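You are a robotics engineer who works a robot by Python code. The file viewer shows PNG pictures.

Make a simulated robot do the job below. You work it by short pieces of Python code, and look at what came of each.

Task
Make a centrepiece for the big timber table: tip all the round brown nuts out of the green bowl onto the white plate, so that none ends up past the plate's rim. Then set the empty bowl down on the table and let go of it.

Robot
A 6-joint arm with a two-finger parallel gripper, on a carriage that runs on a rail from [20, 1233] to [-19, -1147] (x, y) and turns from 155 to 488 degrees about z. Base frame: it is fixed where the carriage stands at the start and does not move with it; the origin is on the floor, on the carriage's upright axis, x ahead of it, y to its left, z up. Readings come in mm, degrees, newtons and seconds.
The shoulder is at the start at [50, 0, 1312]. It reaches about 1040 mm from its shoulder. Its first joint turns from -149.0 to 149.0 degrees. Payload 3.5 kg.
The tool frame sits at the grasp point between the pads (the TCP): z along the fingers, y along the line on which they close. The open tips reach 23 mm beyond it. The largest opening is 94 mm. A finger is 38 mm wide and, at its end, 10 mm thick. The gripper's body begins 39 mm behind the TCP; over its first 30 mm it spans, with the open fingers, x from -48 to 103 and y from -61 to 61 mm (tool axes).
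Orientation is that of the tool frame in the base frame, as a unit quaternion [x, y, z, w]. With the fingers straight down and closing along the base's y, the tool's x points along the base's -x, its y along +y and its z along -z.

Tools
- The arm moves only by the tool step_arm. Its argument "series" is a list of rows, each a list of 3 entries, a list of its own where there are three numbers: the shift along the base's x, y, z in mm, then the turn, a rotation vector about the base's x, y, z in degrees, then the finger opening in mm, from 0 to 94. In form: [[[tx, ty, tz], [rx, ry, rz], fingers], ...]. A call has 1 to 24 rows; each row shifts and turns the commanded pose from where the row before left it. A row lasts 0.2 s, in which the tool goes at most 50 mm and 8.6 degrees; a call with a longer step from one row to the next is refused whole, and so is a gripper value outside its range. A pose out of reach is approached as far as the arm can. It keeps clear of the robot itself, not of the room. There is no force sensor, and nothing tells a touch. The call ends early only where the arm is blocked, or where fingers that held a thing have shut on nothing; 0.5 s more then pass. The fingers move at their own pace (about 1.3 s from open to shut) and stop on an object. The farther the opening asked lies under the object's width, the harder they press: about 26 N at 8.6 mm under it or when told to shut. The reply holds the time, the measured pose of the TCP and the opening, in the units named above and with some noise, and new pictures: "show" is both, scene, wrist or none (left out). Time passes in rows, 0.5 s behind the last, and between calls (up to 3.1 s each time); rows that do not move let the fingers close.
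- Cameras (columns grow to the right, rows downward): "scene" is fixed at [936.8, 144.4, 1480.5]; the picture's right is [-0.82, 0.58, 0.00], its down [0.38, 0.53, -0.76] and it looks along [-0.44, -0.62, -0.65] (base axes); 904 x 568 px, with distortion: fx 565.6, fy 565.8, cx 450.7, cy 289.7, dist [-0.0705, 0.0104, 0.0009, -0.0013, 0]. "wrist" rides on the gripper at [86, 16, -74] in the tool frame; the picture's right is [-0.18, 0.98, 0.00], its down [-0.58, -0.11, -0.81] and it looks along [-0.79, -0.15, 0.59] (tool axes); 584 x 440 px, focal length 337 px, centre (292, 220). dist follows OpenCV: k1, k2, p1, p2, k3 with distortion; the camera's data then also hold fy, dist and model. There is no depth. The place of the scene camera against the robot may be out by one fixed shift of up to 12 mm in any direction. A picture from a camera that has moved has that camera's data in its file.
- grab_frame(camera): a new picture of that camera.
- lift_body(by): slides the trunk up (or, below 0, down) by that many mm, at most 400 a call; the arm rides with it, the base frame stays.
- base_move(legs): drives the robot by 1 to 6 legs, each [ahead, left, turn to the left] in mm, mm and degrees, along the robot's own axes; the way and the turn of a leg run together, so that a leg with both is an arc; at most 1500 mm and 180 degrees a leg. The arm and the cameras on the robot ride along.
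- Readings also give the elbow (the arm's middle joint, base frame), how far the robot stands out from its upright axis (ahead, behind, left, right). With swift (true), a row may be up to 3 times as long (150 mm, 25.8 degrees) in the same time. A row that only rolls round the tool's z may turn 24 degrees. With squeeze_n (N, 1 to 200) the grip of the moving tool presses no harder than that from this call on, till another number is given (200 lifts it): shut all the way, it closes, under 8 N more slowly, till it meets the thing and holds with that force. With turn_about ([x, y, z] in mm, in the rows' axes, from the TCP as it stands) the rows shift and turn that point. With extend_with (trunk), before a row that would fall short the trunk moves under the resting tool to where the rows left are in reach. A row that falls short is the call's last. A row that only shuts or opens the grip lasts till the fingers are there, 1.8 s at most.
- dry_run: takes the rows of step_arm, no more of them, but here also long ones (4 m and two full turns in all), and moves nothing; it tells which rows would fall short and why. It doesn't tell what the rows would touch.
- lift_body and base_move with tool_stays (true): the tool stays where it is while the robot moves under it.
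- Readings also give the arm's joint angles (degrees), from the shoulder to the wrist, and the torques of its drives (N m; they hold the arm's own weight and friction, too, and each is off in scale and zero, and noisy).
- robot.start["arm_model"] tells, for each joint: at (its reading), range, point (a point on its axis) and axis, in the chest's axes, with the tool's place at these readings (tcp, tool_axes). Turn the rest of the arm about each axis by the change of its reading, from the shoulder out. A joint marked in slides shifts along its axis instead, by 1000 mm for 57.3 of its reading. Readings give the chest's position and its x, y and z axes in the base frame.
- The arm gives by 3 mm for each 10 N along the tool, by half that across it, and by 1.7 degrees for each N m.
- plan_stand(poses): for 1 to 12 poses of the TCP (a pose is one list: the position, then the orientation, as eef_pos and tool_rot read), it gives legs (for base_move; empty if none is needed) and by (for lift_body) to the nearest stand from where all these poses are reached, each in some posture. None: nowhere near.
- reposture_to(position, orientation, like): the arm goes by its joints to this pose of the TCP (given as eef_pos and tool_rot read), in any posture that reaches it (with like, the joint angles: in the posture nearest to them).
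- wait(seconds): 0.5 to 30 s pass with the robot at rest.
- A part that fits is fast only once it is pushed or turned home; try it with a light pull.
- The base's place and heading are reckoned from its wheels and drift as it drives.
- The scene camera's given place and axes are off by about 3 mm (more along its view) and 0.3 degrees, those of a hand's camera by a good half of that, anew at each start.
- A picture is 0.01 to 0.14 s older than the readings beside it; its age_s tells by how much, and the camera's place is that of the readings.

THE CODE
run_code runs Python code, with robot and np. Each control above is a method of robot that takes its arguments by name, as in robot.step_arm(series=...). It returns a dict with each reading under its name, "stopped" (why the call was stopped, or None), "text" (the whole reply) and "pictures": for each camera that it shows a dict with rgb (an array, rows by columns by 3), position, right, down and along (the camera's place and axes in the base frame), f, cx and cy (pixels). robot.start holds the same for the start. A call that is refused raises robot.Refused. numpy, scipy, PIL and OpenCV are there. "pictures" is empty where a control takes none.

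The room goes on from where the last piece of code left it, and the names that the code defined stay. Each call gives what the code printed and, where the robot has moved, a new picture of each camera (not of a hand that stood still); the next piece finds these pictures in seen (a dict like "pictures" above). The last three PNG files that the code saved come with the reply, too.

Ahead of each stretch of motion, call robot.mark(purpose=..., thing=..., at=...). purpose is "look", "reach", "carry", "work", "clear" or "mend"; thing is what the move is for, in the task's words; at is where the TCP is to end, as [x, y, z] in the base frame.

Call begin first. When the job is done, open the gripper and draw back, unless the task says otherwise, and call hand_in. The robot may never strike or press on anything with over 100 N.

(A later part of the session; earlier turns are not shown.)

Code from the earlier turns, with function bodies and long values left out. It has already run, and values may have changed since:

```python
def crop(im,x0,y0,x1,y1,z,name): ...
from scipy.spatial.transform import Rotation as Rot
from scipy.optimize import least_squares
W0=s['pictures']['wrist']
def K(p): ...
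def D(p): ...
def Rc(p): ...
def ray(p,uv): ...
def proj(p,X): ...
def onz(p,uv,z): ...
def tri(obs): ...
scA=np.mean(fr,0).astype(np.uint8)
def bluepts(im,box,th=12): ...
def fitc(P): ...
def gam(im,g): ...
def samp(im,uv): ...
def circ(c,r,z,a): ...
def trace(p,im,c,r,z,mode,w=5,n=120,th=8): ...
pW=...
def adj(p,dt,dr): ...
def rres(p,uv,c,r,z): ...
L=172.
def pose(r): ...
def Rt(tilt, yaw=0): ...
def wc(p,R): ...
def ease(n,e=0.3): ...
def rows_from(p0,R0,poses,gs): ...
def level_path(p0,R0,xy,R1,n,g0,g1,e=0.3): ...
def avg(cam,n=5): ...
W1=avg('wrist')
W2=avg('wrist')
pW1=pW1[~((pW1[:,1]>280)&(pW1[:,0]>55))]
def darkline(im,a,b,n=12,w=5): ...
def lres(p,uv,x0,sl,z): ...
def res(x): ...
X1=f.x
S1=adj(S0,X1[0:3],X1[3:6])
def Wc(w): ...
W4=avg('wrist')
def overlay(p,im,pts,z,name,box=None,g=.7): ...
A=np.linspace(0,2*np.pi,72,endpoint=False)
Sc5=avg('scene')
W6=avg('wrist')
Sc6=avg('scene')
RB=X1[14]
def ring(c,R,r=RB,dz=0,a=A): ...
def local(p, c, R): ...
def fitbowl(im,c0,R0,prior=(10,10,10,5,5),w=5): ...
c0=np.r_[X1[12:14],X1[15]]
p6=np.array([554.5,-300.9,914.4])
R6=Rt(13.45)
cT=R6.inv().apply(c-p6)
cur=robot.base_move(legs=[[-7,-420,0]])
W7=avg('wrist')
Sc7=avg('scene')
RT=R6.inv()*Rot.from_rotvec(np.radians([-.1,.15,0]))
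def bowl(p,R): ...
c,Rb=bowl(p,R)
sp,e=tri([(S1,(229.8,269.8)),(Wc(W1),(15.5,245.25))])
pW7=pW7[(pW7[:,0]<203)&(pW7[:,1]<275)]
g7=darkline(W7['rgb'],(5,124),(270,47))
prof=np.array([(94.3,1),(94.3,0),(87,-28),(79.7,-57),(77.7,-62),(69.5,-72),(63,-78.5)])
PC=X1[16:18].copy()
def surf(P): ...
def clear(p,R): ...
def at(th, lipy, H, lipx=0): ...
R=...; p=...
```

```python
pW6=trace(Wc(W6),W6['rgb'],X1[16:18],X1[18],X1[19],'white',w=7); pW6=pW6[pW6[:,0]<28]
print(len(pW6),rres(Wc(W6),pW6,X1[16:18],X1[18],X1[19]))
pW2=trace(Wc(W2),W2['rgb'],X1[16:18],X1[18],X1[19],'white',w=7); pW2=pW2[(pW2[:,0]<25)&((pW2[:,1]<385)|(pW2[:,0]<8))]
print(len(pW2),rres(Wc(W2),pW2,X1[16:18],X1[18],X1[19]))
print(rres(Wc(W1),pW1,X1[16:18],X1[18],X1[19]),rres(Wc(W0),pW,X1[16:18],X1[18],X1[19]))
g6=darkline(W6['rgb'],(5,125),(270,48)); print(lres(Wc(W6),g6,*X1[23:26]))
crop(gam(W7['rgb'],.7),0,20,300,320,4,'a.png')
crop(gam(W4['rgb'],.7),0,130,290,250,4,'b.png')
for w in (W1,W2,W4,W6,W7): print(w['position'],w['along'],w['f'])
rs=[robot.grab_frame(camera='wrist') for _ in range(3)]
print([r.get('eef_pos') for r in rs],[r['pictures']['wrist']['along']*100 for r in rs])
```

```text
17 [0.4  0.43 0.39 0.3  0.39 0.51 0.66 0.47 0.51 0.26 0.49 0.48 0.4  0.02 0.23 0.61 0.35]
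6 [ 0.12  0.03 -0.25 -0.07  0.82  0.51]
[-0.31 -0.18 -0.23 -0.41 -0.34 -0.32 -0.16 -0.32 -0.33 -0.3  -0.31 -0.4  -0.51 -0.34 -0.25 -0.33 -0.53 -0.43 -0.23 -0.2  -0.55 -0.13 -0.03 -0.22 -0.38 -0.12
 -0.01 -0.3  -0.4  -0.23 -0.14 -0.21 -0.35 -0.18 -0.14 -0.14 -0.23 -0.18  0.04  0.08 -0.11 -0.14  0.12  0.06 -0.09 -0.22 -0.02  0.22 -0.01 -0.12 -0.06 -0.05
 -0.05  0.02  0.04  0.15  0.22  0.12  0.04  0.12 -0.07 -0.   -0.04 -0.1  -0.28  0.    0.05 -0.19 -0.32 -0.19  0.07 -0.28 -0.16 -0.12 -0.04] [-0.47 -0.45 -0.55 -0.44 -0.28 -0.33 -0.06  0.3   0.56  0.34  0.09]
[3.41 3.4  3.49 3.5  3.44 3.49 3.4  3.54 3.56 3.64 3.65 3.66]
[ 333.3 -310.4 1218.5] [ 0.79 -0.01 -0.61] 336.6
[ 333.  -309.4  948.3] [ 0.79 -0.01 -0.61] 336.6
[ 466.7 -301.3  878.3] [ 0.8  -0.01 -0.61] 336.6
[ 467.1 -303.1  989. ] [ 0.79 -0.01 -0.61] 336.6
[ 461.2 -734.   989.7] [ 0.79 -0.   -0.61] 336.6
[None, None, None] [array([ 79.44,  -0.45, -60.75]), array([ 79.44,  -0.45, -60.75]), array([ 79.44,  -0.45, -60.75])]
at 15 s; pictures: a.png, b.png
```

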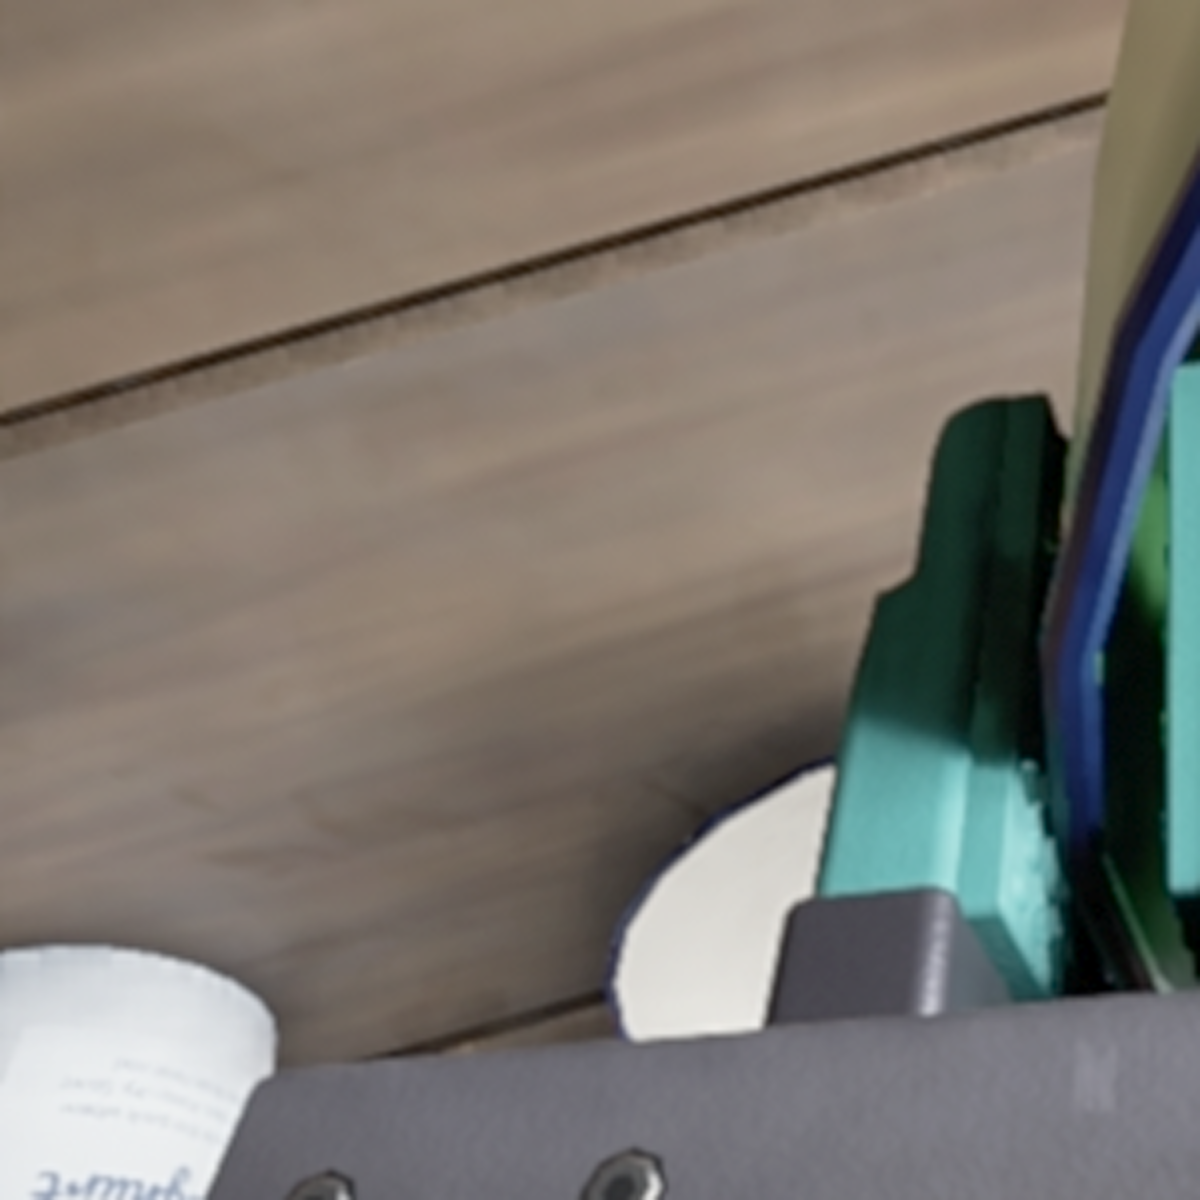

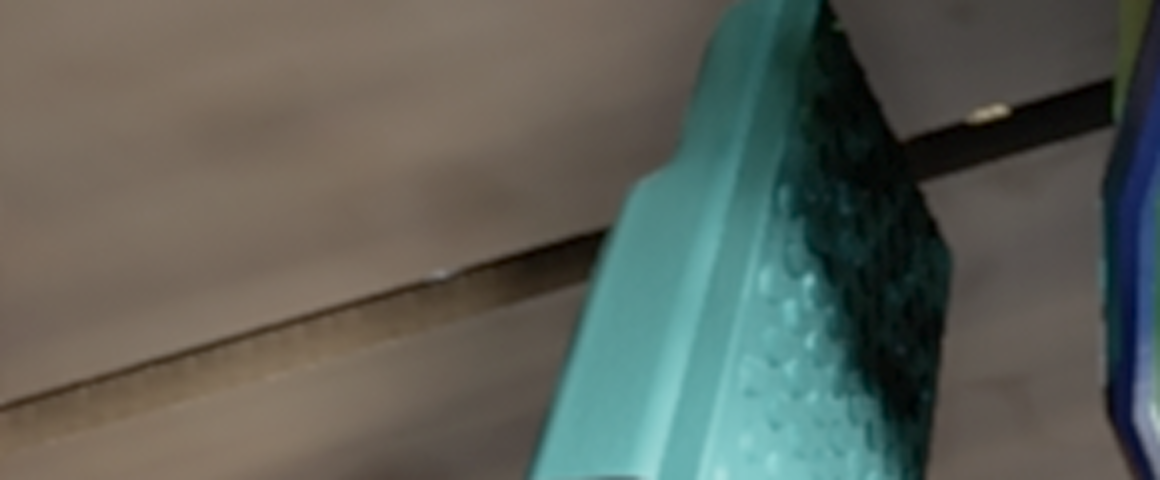

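```python
drift=np.array([0,3.2,0]); PC=X1[16:18]-drift[:2]
p0,_=pose(cur); R0=Rt(13.5); H=wc(p0,R0)[2]
p1_,R1_=at(69,3,H)
rows,pe=level_path(p0,R0,p1_[:2],R1_,24,0,0,e=.35)
print(H,pe,robot.dry_run(series=rows)['text'])
p,R=p0,R0; cl=[]
for r_ in rows:
    p=p+r_[0]; R=Rot.from_rotvec(r_[1],degrees=True)*R; cl.append(clear(p,R)[0])
print(np.array(cl))
if min(cl)>15 and 'every row' in robot.dry_run(series=rows)['text']:
    robot.mark(purpose='work',thing='green bowl',at=[float(a) for a in pe])
    cur=robot.step_arm(series=rows,show='both'); print(cur['text']); V8=cur
    W8=avg('wrist'); Sc8=avg('scene')
    crop(gam(Sc8['rgb'],.7),110,90,330,340,5,'a.png')
```

```text
1081.0476263084004 [ 816.86 -880.58  983.75] every row is in reach
[108.5 106.  101.9  96.3  89.5  81.8  73.5  65.1  57.2  51.   44.7  32.6  25.7  26.8  32.3  39.2  47.1  51.6  55.9  60.   63.5  66.2  67.8  68.3]
time: 20.9
eef_pos: [816.4, -880.5, 985.2]
tool_rot: [-0.004, 0.885, -0.465, 0.001]
finger_gap: 8.9
joint angles: [21.7, 0.0, 12.3, 12.3, -53.4, -72.0, -13.0]
joint torques: [-0.18, -0.1, -0.16, -0.2, -1.23, 0.2, 0.0]
elbow: [723.6, -702.5, 1081.6]
joints allow a turn about the tool's z of: [180.0, -160.0]
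trunk travel left (down, up): [-607.0, 363.0]
robot x, y, heading: [-6.4, -433.6, 0.2]
stands out: [871.0, 218.0, 1878.0, 926.0]
chest position: [-7.6, -433.0, 1083.0]
chest axes: [[1.0, 0.0014, -0.0002], [-0.0014, 1.0, 0.0], [0.0002, 0.0, 1.0]]
at 21 s; pictures: scene, wrist, a.png
```

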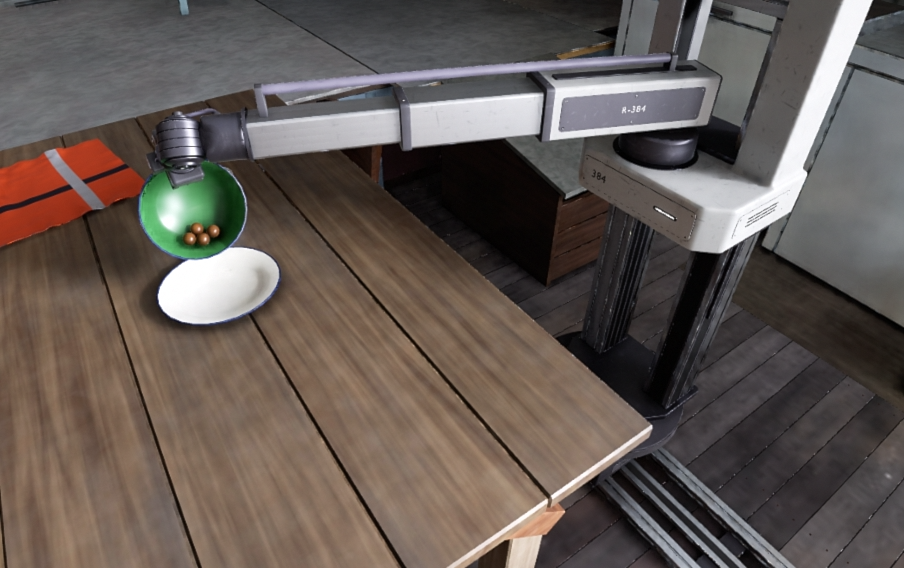

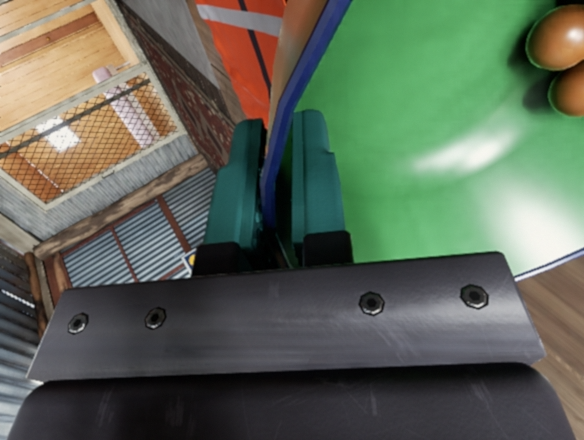

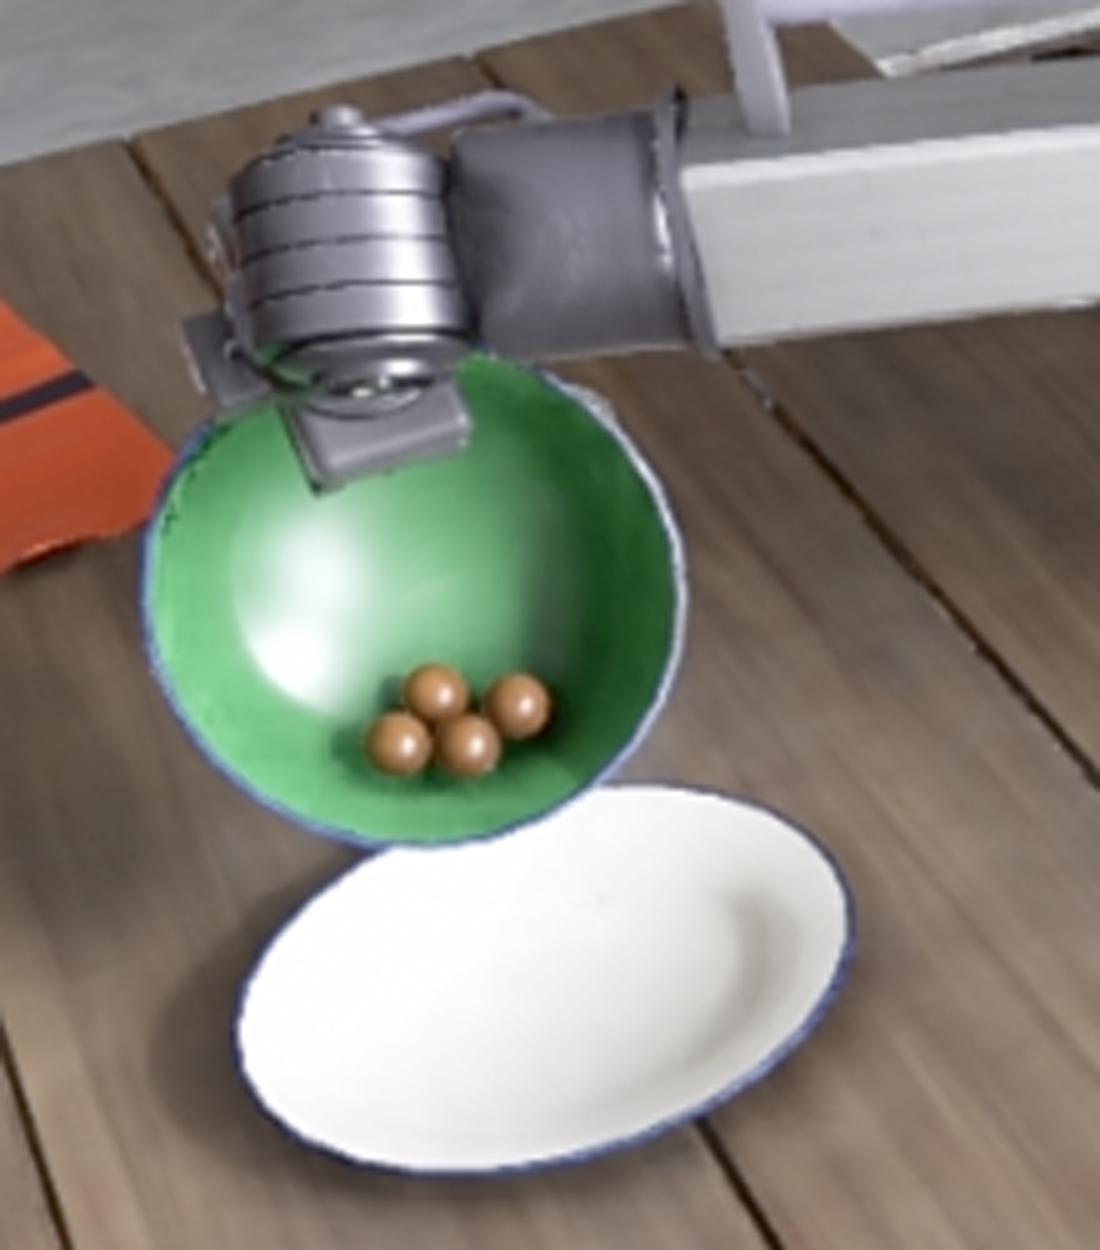

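```python
p,R=pose(cur); c,Rb=bowl(p,R); c=c+drift
print(clear(p,R),Rb.as_rotvec(degrees=True))
print(fitbowl(Sc8['rgb'],c,Rb,prior=(5,3,3,.5,.5))[2:])
overlay(S1,Sc8['rgb'],np.r_[ring(c,Rb),circ(X1[16:18],X1[18],X1[19],A),[[*X1[16:18],749]]],6,'a.png',(130,150,300,335))
nu=np.array([(399,743),(468,745),(436,693),(519,706)])/5+[110-.5,90-.5]
lc=local(S1,c,Rb)
for d in ray(lc,nu):
    t=np.arange(1000,1400,.2); P=lc['position']+t[:,None]*d; r=np.hypot(P[:,0],P[:,1]); ok=(P[:,2]<5)&(P[:,2]>-66)
    e=np.abs(r-(90.5+P[:,2]*.24-12.8)); e[~ok]=99; print(P[e.argmin()],e.min())
S_=robot.grab_frame(camera='scene')['pictures']['scene']['rgb']; print(np.abs(S_[220:250,175:225].astype(int)-V8['pictures']['scene']['rgb'][220:250,175:225]).mean())
```

```text
(np.float64(69.8), np.int64(3), array([-1.4,  3.4, 76.6])) [-68.99  -0.05   0.38]
(array([-1.62,  5.01,  0.53,  0.06, -0.26]), 98, np.float64(0.2749043898480428))
[ 19.43  60.59 -58.73] 0.024774967538306214
[ -2.39  67.12 -44.01] 0.02321081628265631
[ -0.75  48.33 -65.84] 13.558743142085937
[-25.95  60.45 -49.52] 0.03485417615206643
0.818
at 21 s; pictures: a.png
```

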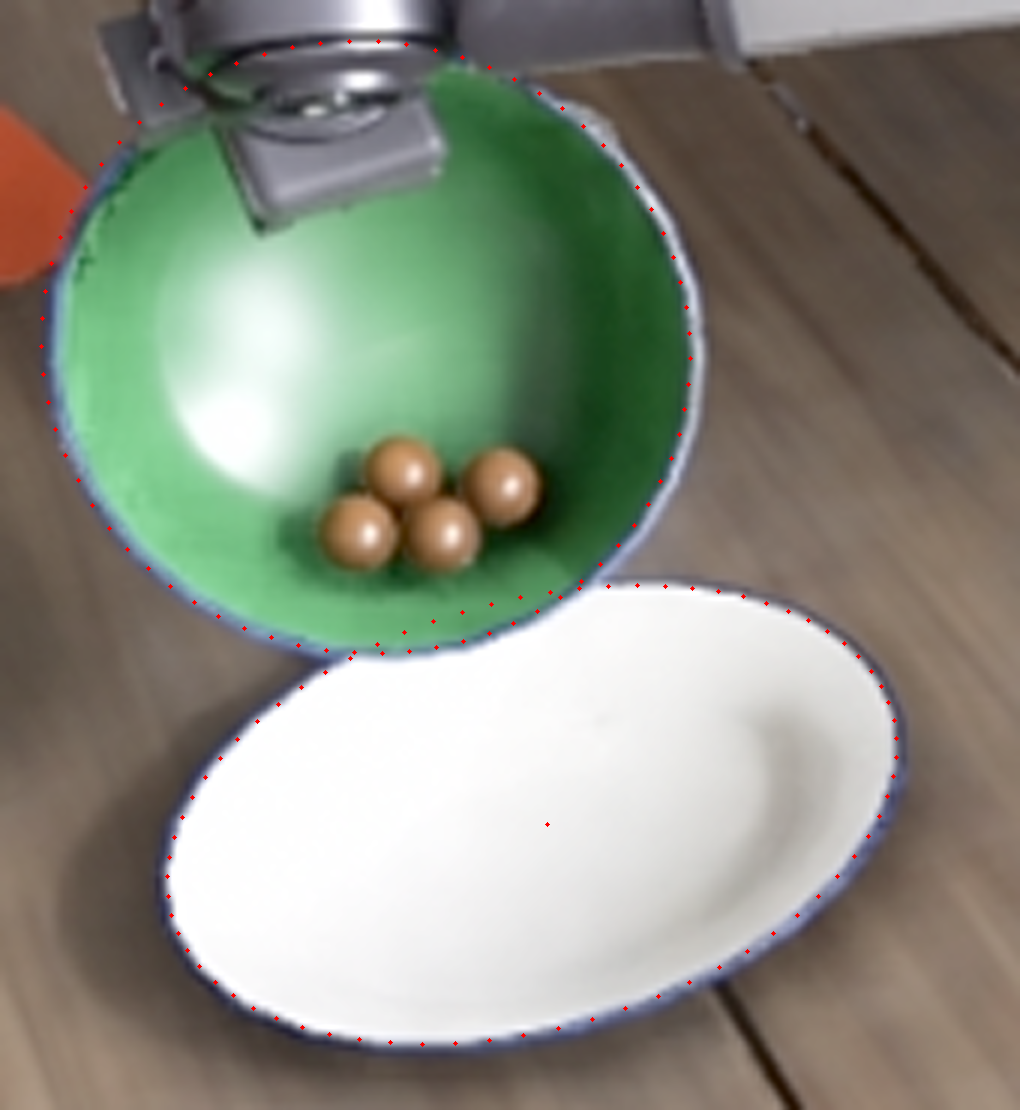

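```python
robot.mark(purpose='work',thing='round brown nuts',at=[817,-850,940])
cur=robot.lift_body(by=-60); print(cur['text'])
p,R=pose(cur); print(clear(p,R))
TH=69.
def tilt_rows(t0,t1,n,e=.25,dy=0):
    p0,R0=at(t0,0,1000); ps=[at(t0+(t1-t0)*u,dy*u,1000) for u in ease(n,e)]
    return rows_from(p0,R0,ps,[0]*n)
rows=tilt_rows(69,73.5,8)
cur=robot.step_arm(series=rows,show='both'); print(cur['text']); TH=73.5
p,R=pose(cur); print(clear(p,R)); c,Rb=bowl(p,R); c=c+drift; print(Rb.as_rotvec(degrees=True))
Sc9=avg('scene'); print(fitbowl(Sc9['rgb'],c,Rb,prior=(5,3,3,.5,.5))[2:])
overlay(S1,Sc9['rgb'],np.r_[ring(c,Rb),circ(X1[16:18],X1[18],X1[19],A),[[*X1[16:18],749]]],6,'a.png',(130,170,300,335),g=1)
```

```text
time: 22.2
eef_pos: [815.9, -878.7, 925.4]
tool_rot: [-0.004, 0.885, -0.465, 0.002]
finger_gap: 8.9
joint angles: [21.7, 0.0, 12.3, 12.3, -53.4, -72.0, -12.9]
joint torques: [0.08, -0.09, 0.01, -0.06, -1.17, 0.24, -0.04]
elbow: [718.8, -702.6, 1022.4]
trunk travel left (down, up): [-547.0, 423.0]
robot x, y, heading: [-6.4, -433.6, 0.2]
stands out: [870.0, 218.0, 1878.0, 926.0]
chest position: [-6.8, -433.2, 1023.3]
chest axes: [[1.0, 0.0014, -0.0002], [-0.0014, 1.0, 0.0001], [0.0002, -0.0001, 1.0]]
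(np.float64(10.0), np.int64(3), array([-1.7,  5.2, 16.8]))
time: 24.2
eef_pos: [815.1, -867.7, 935.8]
tool_rot: [0.0, 0.866, -0.5, -0.001]
finger_gap: 8.9
joint angles: [20.3, 0.0, 12.1, 12.1, -58.4, -72.6, -10.7]
joint torques: [-0.1, -0.09, 0.15, 0.1, -1.32, 0.25, -0.04]
elbow: [723.3, -680.7, 1022.8]
joints allow a turn about the tool's z of: [180.0, -160.0]
trunk travel left (down, up): [-547.0, 423.0]
robot x, y, heading: [-6.4, -433.6, 0.2]
stands out: [870.0, 218.0, 1878.0, 926.0]
chest position: [-6.9, -433.2, 1023.4]
chest axes: [[1.0, 0.0014, -0.0002], [-0.0014, 1.0, 0.0001], [0.0002, -0.0001, 1.0]]
(np.float64(19.1), np.int64(3), array([-2. ,  3.3, 21.2]))
[-73.55   0.25  -0.08]
(array([-1.62,  4.  ,  0.74,  0.19,  0.19]), 88, np.float64(0.254866054009236))
at 24 s; pictures: scene, wrist, a.png
```

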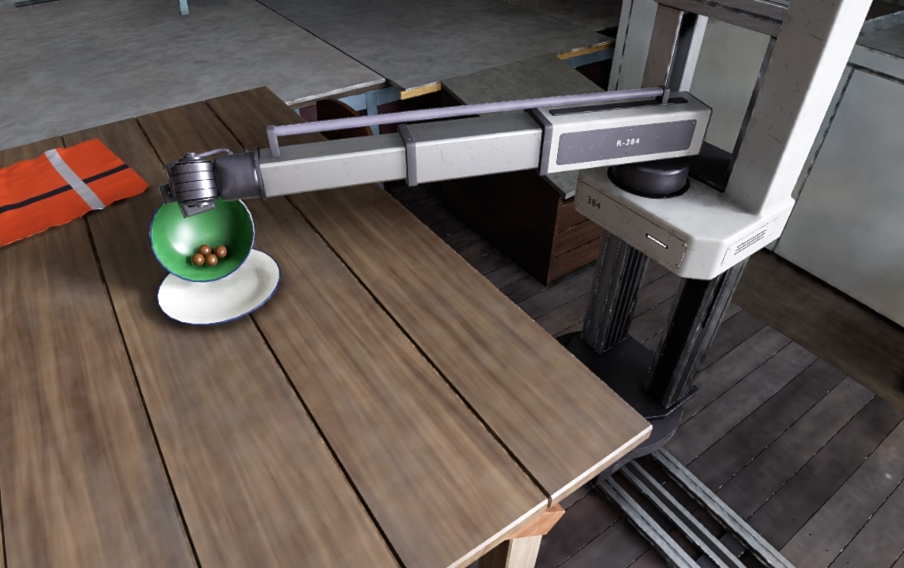

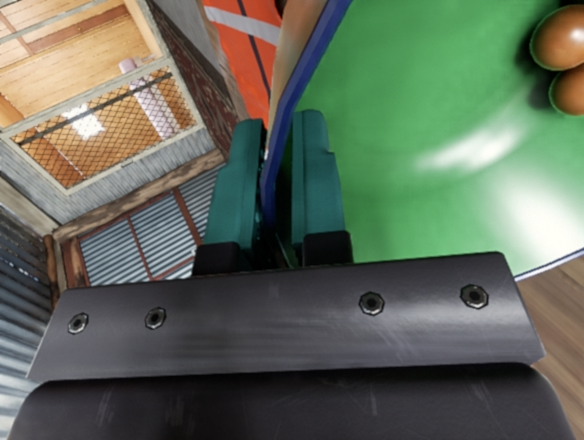

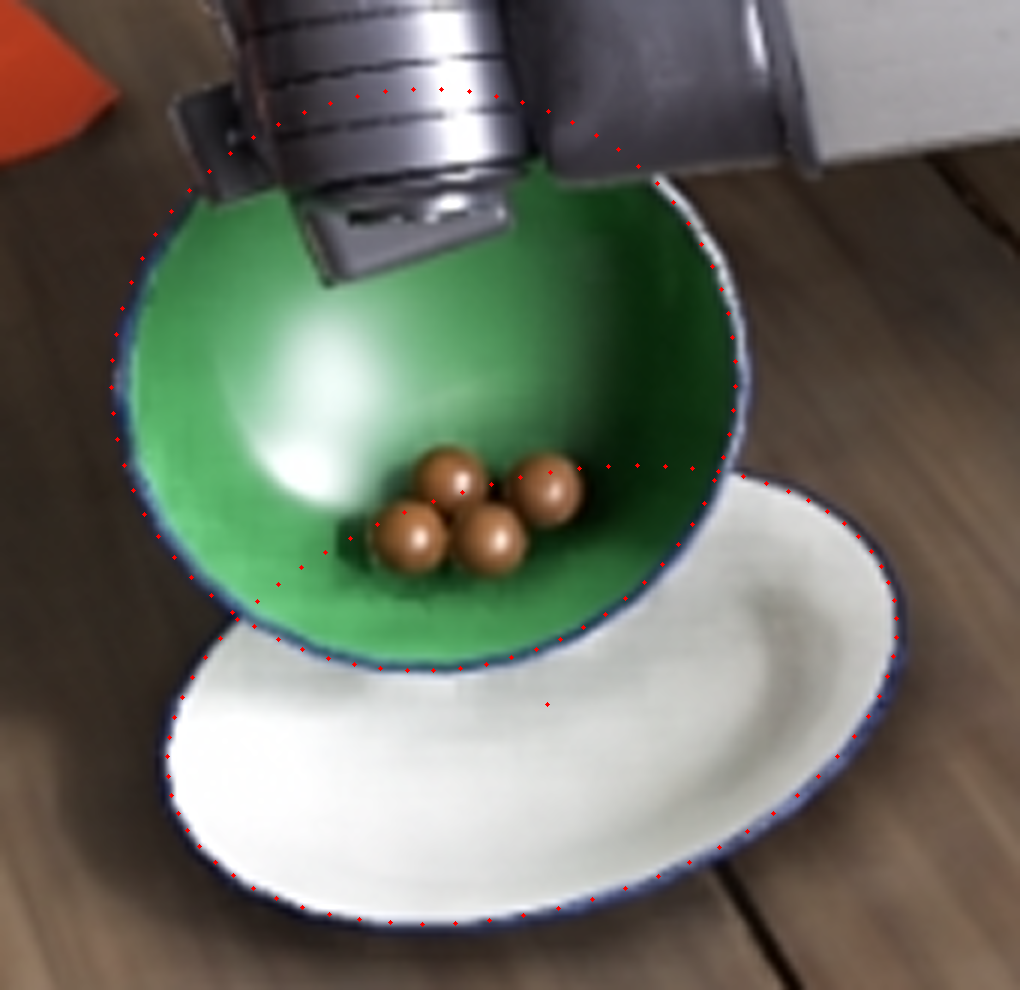

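```python
cur=robot.lift_body(by=-14); print(cur['text'])
p,R=pose(cur); print(clear(p,R))
cur=robot.step_arm(series=tilt_rows(73.5,78.5,22,e=.12),show='both'); print(cur['text']); TH=78.5
p,R=pose(cur); print(clear(p,R)); c,Rb=bowl(p,R); print(Rb.as_rotvec(degrees=True))
crop(cur['pictures']['scene']['rgb'],130,170,300,335,5,'a.png')
Sc10=avg('scene',1); crop(Sc10['rgb'],130,170,300,335,5,'b.png')
```

```text
time: 24.9
eef_pos: [816.0, -867.9, 921.9]
tool_rot: [-0.001, 0.865, -0.501, -0.002]
finger_gap: 8.9
joint angles: [20.4, 0.0, 12.1, 12.1, -58.5, -72.6, -10.6]
joint torques: [0.34, -0.09, 0.26, 0.22, -1.26, 0.27, -0.05]
elbow: [722.7, -682.3, 1008.1]
trunk travel left (down, up): [-533.0, 437.0]
robot x, y, heading: [-6.4, -433.6, 0.2]
stands out: [870.0, 218.0, 1878.0, 926.0]
chest position: [-6.4, -433.4, 1006.7]
chest axes: [[1.0, 0.0014, -0.0002], [-0.0014, 1.0, 0.0001], [0.0002, -0.0001, 1.0]]
(np.float64(5.1), np.int64(3), array([-1.6,  2.7,  7.1]))
time: 29.5
eef_pos: [815.4, -851.4, 936.2]
tool_rot: [0.0, 0.843, -0.537, 0.0]
finger_gap: 8.9
joint angles: [18.9, 0.0, 11.9, 11.9, -63.8, -72.9, -8.2]
joint torques: [-0.16, -0.1, -0.07, -0.12, -1.46, 0.14, -0.01]
elbow: [721.2, -665.0, 1006.0]
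joints allow a turn about the tool's z of: [180.0, -160.0]
trunk travel left (down, up): [-533.0, 437.0]
robot x, y, heading: [-6.4, -433.6, 0.2]
stands out: [870.0, 218.0, 1878.0, 926.0]
chest position: [-6.4, -433.4, 1007.2]
chest axes: [[1.0, 0.0014, -0.0002], [-0.0014, 1.0, 0.0], [0.0002, 0.0, 1.0]]
(np.float64(16.2), np.int64(1), array([-1.5,  5. , 16.2]))
[-78.55   0.13  -0.1 ]
at 31 s; pictures: scene, wrist, a.png, b.png
```

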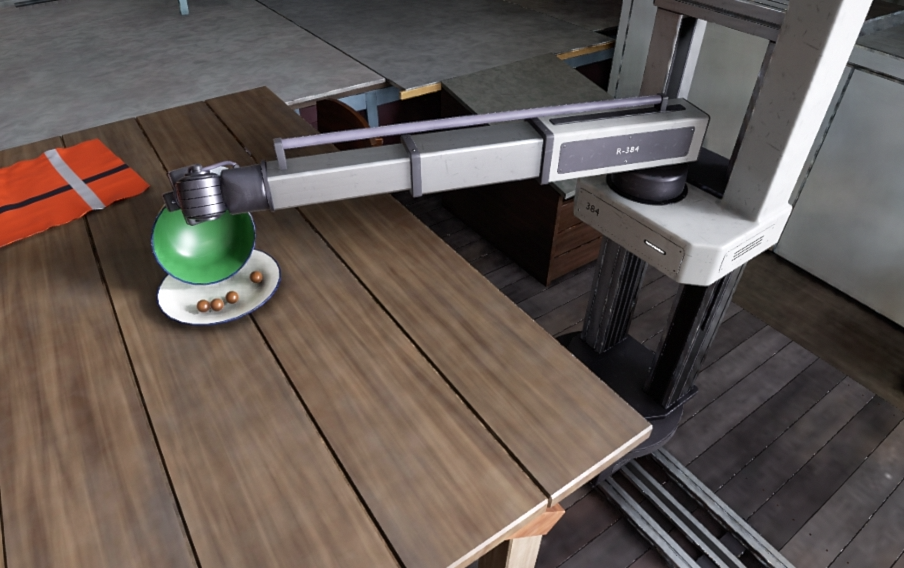

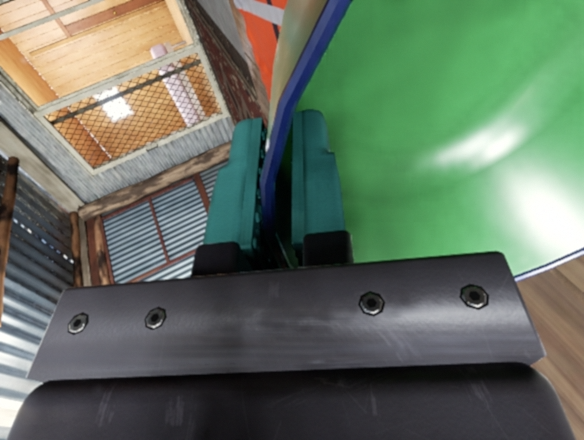

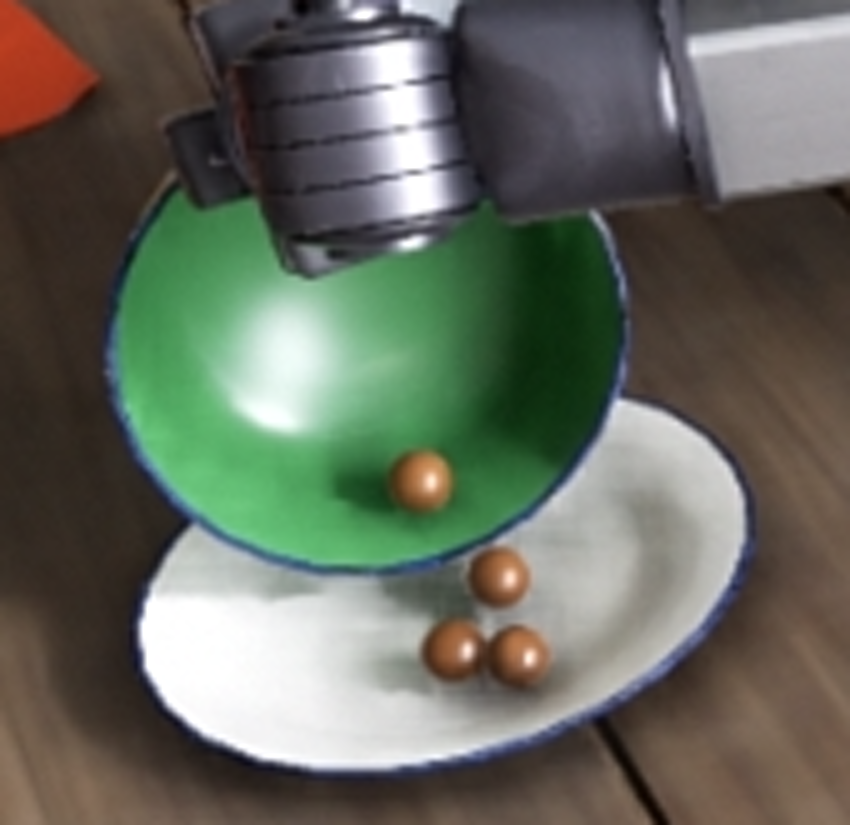

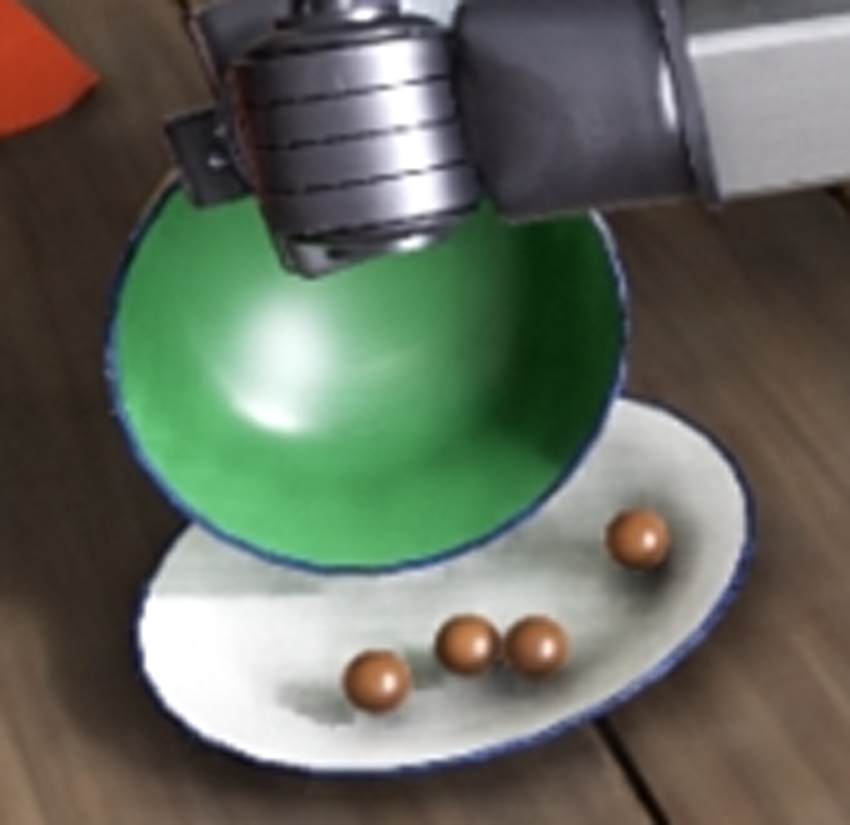

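```python
robot.mark(purpose='carry',thing='empty green bowl',at=[680,-620,804])
cur=robot.lift_body(by=90); print(cur['text'])
p0,_=pose(cur); R0=Rt(13.45-TH)
rows,pe=level_path(p0,R0,(680,-620),Rt(13.5),15,0,0,e=.3)
p,R=p0,R0; cl=[]
for r_ in rows:
    p=p+r_[0]; R=Rot.from_rotvec(r_[1],degrees=True)*R; cl.append(clear(p,R)[0])
t=robot.dry_run(series=rows)['text']; print(np.array(cl),t)
if min(cl)>25 and 'every row' in t:
    cur=robot.step_arm(series=rows,show='both'); print(cur['text'])
    p,R=pose(cur); c,Rb=bowl(p,R); print(c,Rb.as_rotvec(degrees=True),fitbowl(avg('scene')['rgb'],c+drift,Rb,prior=(5,5,2,3,3))[2:])
```

```text
time: 32.4
eef_pos: [815.0, -852.5, 1025.8]
tool_rot: [-0.001, 0.843, -0.537, 0.002]
finger_gap: 8.9
joint angles: [18.9, 0.0, 11.9, 11.9, -63.7, -72.9, -8.2]
joint torques: [0.34, -0.1, 0.44, 0.34, -1.3, 0.19, -0.06]
elbow: [722.3, -665.3, 1100.1]
trunk travel left (down, up): [-623.0, 347.0]
robot x, y, heading: [-6.4, -433.6, 0.2]
stands out: [870.0, 218.0, 1878.0, 926.0]
chest position: [-7.0, -432.9, 1098.8]
chest axes: [[1.0, 0.0014, 0.0], [-0.0014, 1.0, 0.0001], [0.0, -0.0001, 1.0]]
[104.3  99.9  90.   78.2  66.3  50.2  43.1  60.6  65.6  75.5  90.1 104.5 116.3 124.  126.6] every row is in reach
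time: 35.9
eef_pos: [679.1, -620.8, 931.0]
tool_rot: [-0.002, 0.993, 0.114, 0.002]
finger_gap: 8.9
joint angles: [19.7, 0.0, 7.9, 7.9, 12.4, -94.2, -19.4]
joint torques: [0.34, -0.09, 0.08, 0.03, 0.48, -0.18, -0.03]
elbow: [586.8, -626.9, 1096.8]
joints allow a turn about the tool's z of: [190.0, -150.0]
trunk travel left (down, up): [-623.0, 347.0]
robot x, y, heading: [-6.4, -433.6, 0.2]
stands out: [735.0, 218.0, 1878.0, 926.0]
chest position: [-6.6, -433.2, 1098.8]
chest axes: [[1.0, 0.0014, -0.0001], [-0.0014, 1.0, 0.0], [0.0001, 0.0, 1.0]]
[ 676.61 -537.51  950.05] [-0.45 -0.1   0.2 ] (array([ 0.16,  0.66, -0.96,  0.26,  0.4 ]), 113, np.float64(0.40439123888397227))
at 36 s; pictures: scene, wrist
```

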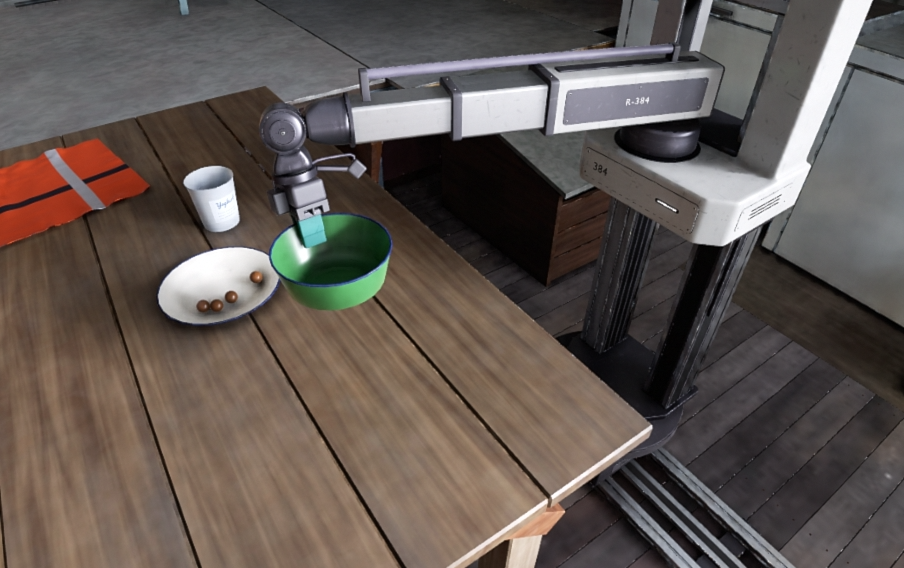

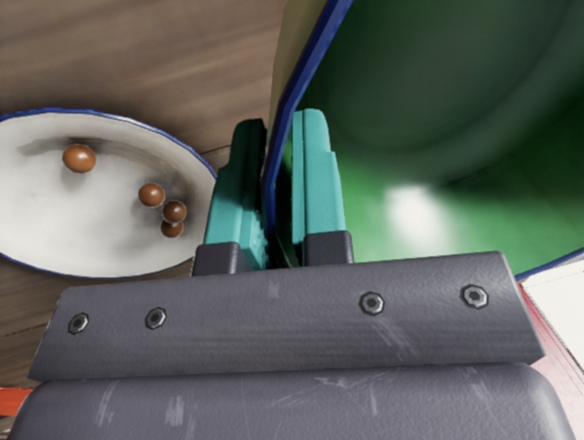

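```python
cur=robot.lift_body(by=-127); print(cur['text'])
p,R=pose(cur); c,Rb=bowl(p,R); print(c,Rb.as_rotvec(degrees=True),fitbowl(avg('scene')['rgb'],c+drift,Rb,prior=(5,5,2,3,3))[2:])
```

```text
time: 37.9
eef_pos: [679.1, -621.4, 803.8]
tool_rot: [-0.002, 0.993, 0.117, 0.0]
finger_gap: 8.5
joint angles: [19.8, 0.0, 7.9, 7.9, 12.8, -94.4, -19.4]
joint torques: [-0.53, -0.09, -0.05, -0.1, 0.24, -0.03, 0.06]
elbow: [585.9, -627.1, 970.7]
trunk travel left (down, up): [-496.0, 474.0]
robot x, y, heading: [-6.4, -433.6, 0.2]
stands out: [734.0, 218.0, 1878.0, 926.0]
chest position: [-6.8, -434.2, 971.0]
chest axes: [[1.0, 0.0014, 0.0001], [-0.0014, 1.0, -0.0001], [-0.0001, 0.0001, 1.0]]
[ 676.65 -538.22  823.35] [-0.11  0.12  0.23] (array([-0.18, -0.32,  0.69,  0.61,  0.32]), 103, np.float64(0.3770877346010902))
at 38 s; pictures: scene, wrist
```

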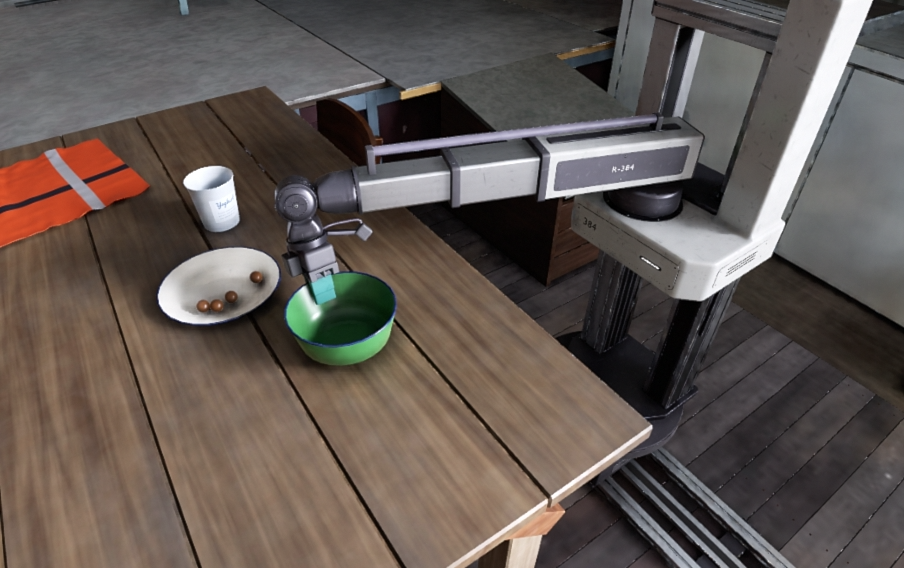

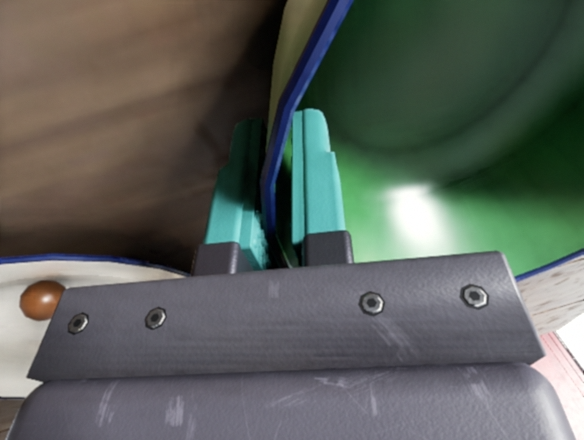

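```python
robot.mark(purpose='clear',thing='empty green bowl',at=[679,-621,984])
cur=robot.step_arm(series=[[[0,0,0],[0,0,0],64]]); print(cur['text'])
if cur['finger_gap']>50:
    cur=robot.lift_body(by=180); print(cur['text'])
F=avg('scene')
print(fitbowl(F['rgb'],c+drift,Rot.identity(),prior=(5,5,2,3,3))[2:])
print(fitc(onz(S1,trace(S1,F['rgb'],X1[16:18],X1[18],X1[19],'white'),X1[19])))
crop(F['rgb'],130,150,420,380,4,'a.png')
```

```text
time: 39.0
eef_pos: [678.9, -621.4, 803.6]
tool_rot: [-0.001, 0.993, 0.116, 0.001]
finger_gap: 64.0
joint angles: [19.8, 0.0, 7.9, 7.9, 12.7, -94.3, -19.4]
joint torques: [-0.01, -0.1, 0.34, -0.08, 0.25, -0.09, 0.01]
elbow: [584.7, -628.7, 970.8]
joints allow a turn about the tool's z of: [190.0, -150.0]
trunk travel left (down, up): [-496.0, 474.0]
robot x, y, heading: [-6.4, -433.6, 0.2]
stands out: [734.0, 218.0, 1878.0, 926.0]
chest position: [-6.7, -434.2, 971.0]
chest axes: [[1.0, 0.0014, 0.0], [-0.0014, 1.0, 0.0], [0.0, 0.0, 1.0]]
time: 41.6
eef_pos: [678.9, -620.8, 984.3]
tool_rot: [-0.001, 0.993, 0.116, 0.001]
finger_gap: 64.0
joint angles: [19.8, 0.0, 7.9, 7.9, 12.7, -94.3, -19.3]
joint torques: [0.28, -0.11, -0.15, -0.2, 0.34, -0.16, -0.03]
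elbow: [586.2, -627.8, 1149.4]
trunk travel left (down, up): [-676.0, 294.0]
robot x, y, heading: [-6.4, -433.6, 0.2]
stands out: [734.0, 218.0, 1878.0, 926.0]
chest position: [-6.2, -432.9, 1150.3]
chest axes: [[1.0, 0.0014, 0.0], [-0.0014, 1.0, 0.0], [0.0, 0.0, 1.0]]
(array([0.01, 1.4 , 0.84, 0.4 , 0.36]), 110, np.float64(0.21058047611992026))
(array([ 814.96, -798.82]), np.float64(114.98626788684786), np.float64(0.3162600766680219))
at 42 s; pictures: scene, wrist, a.png
```

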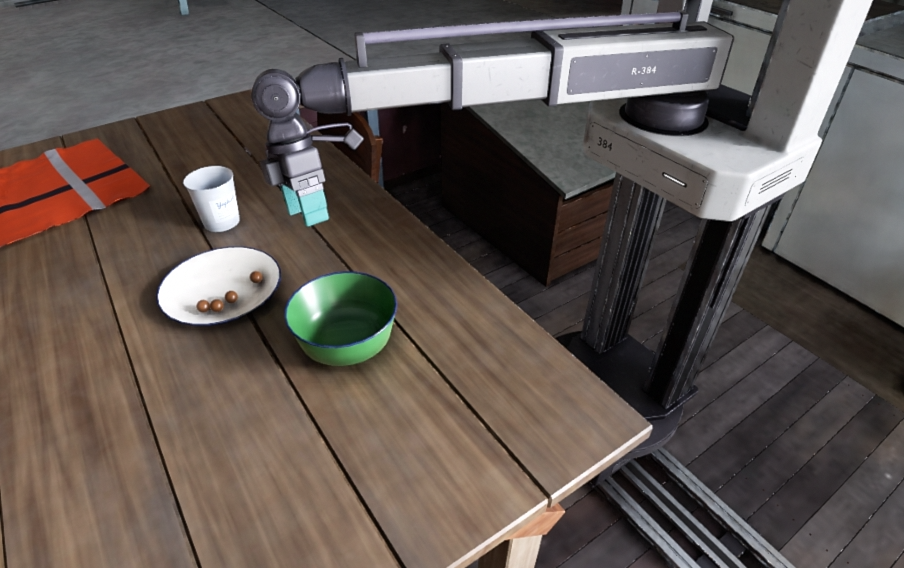

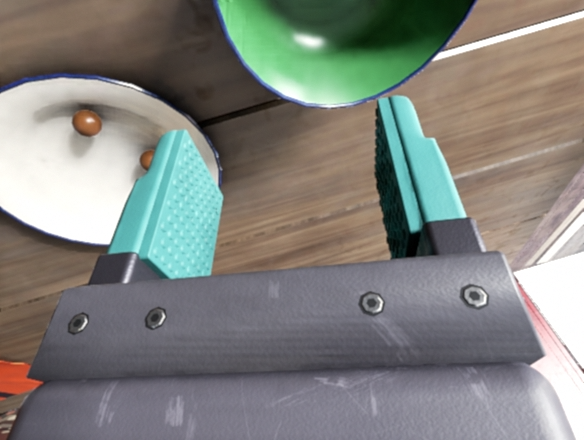

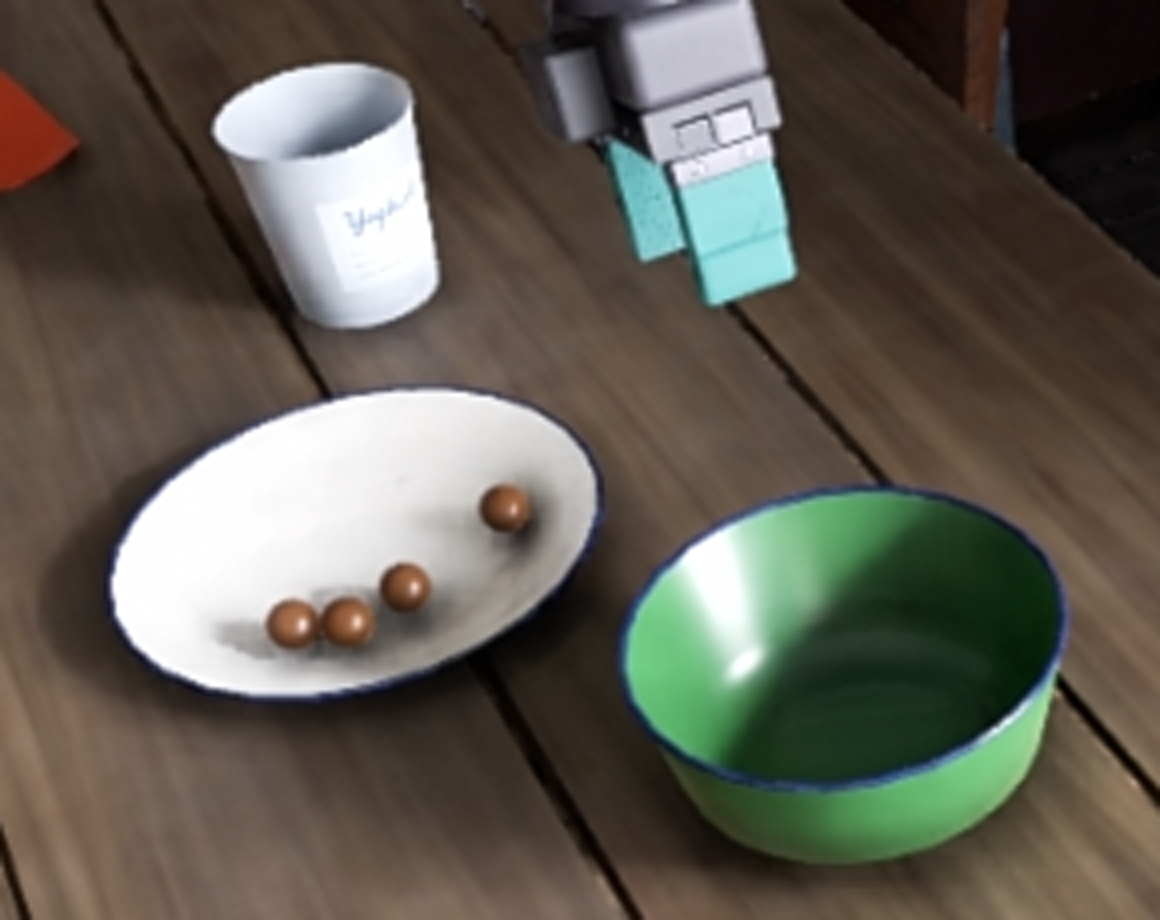

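Request:
hand_in()

```text
Handed in.
```

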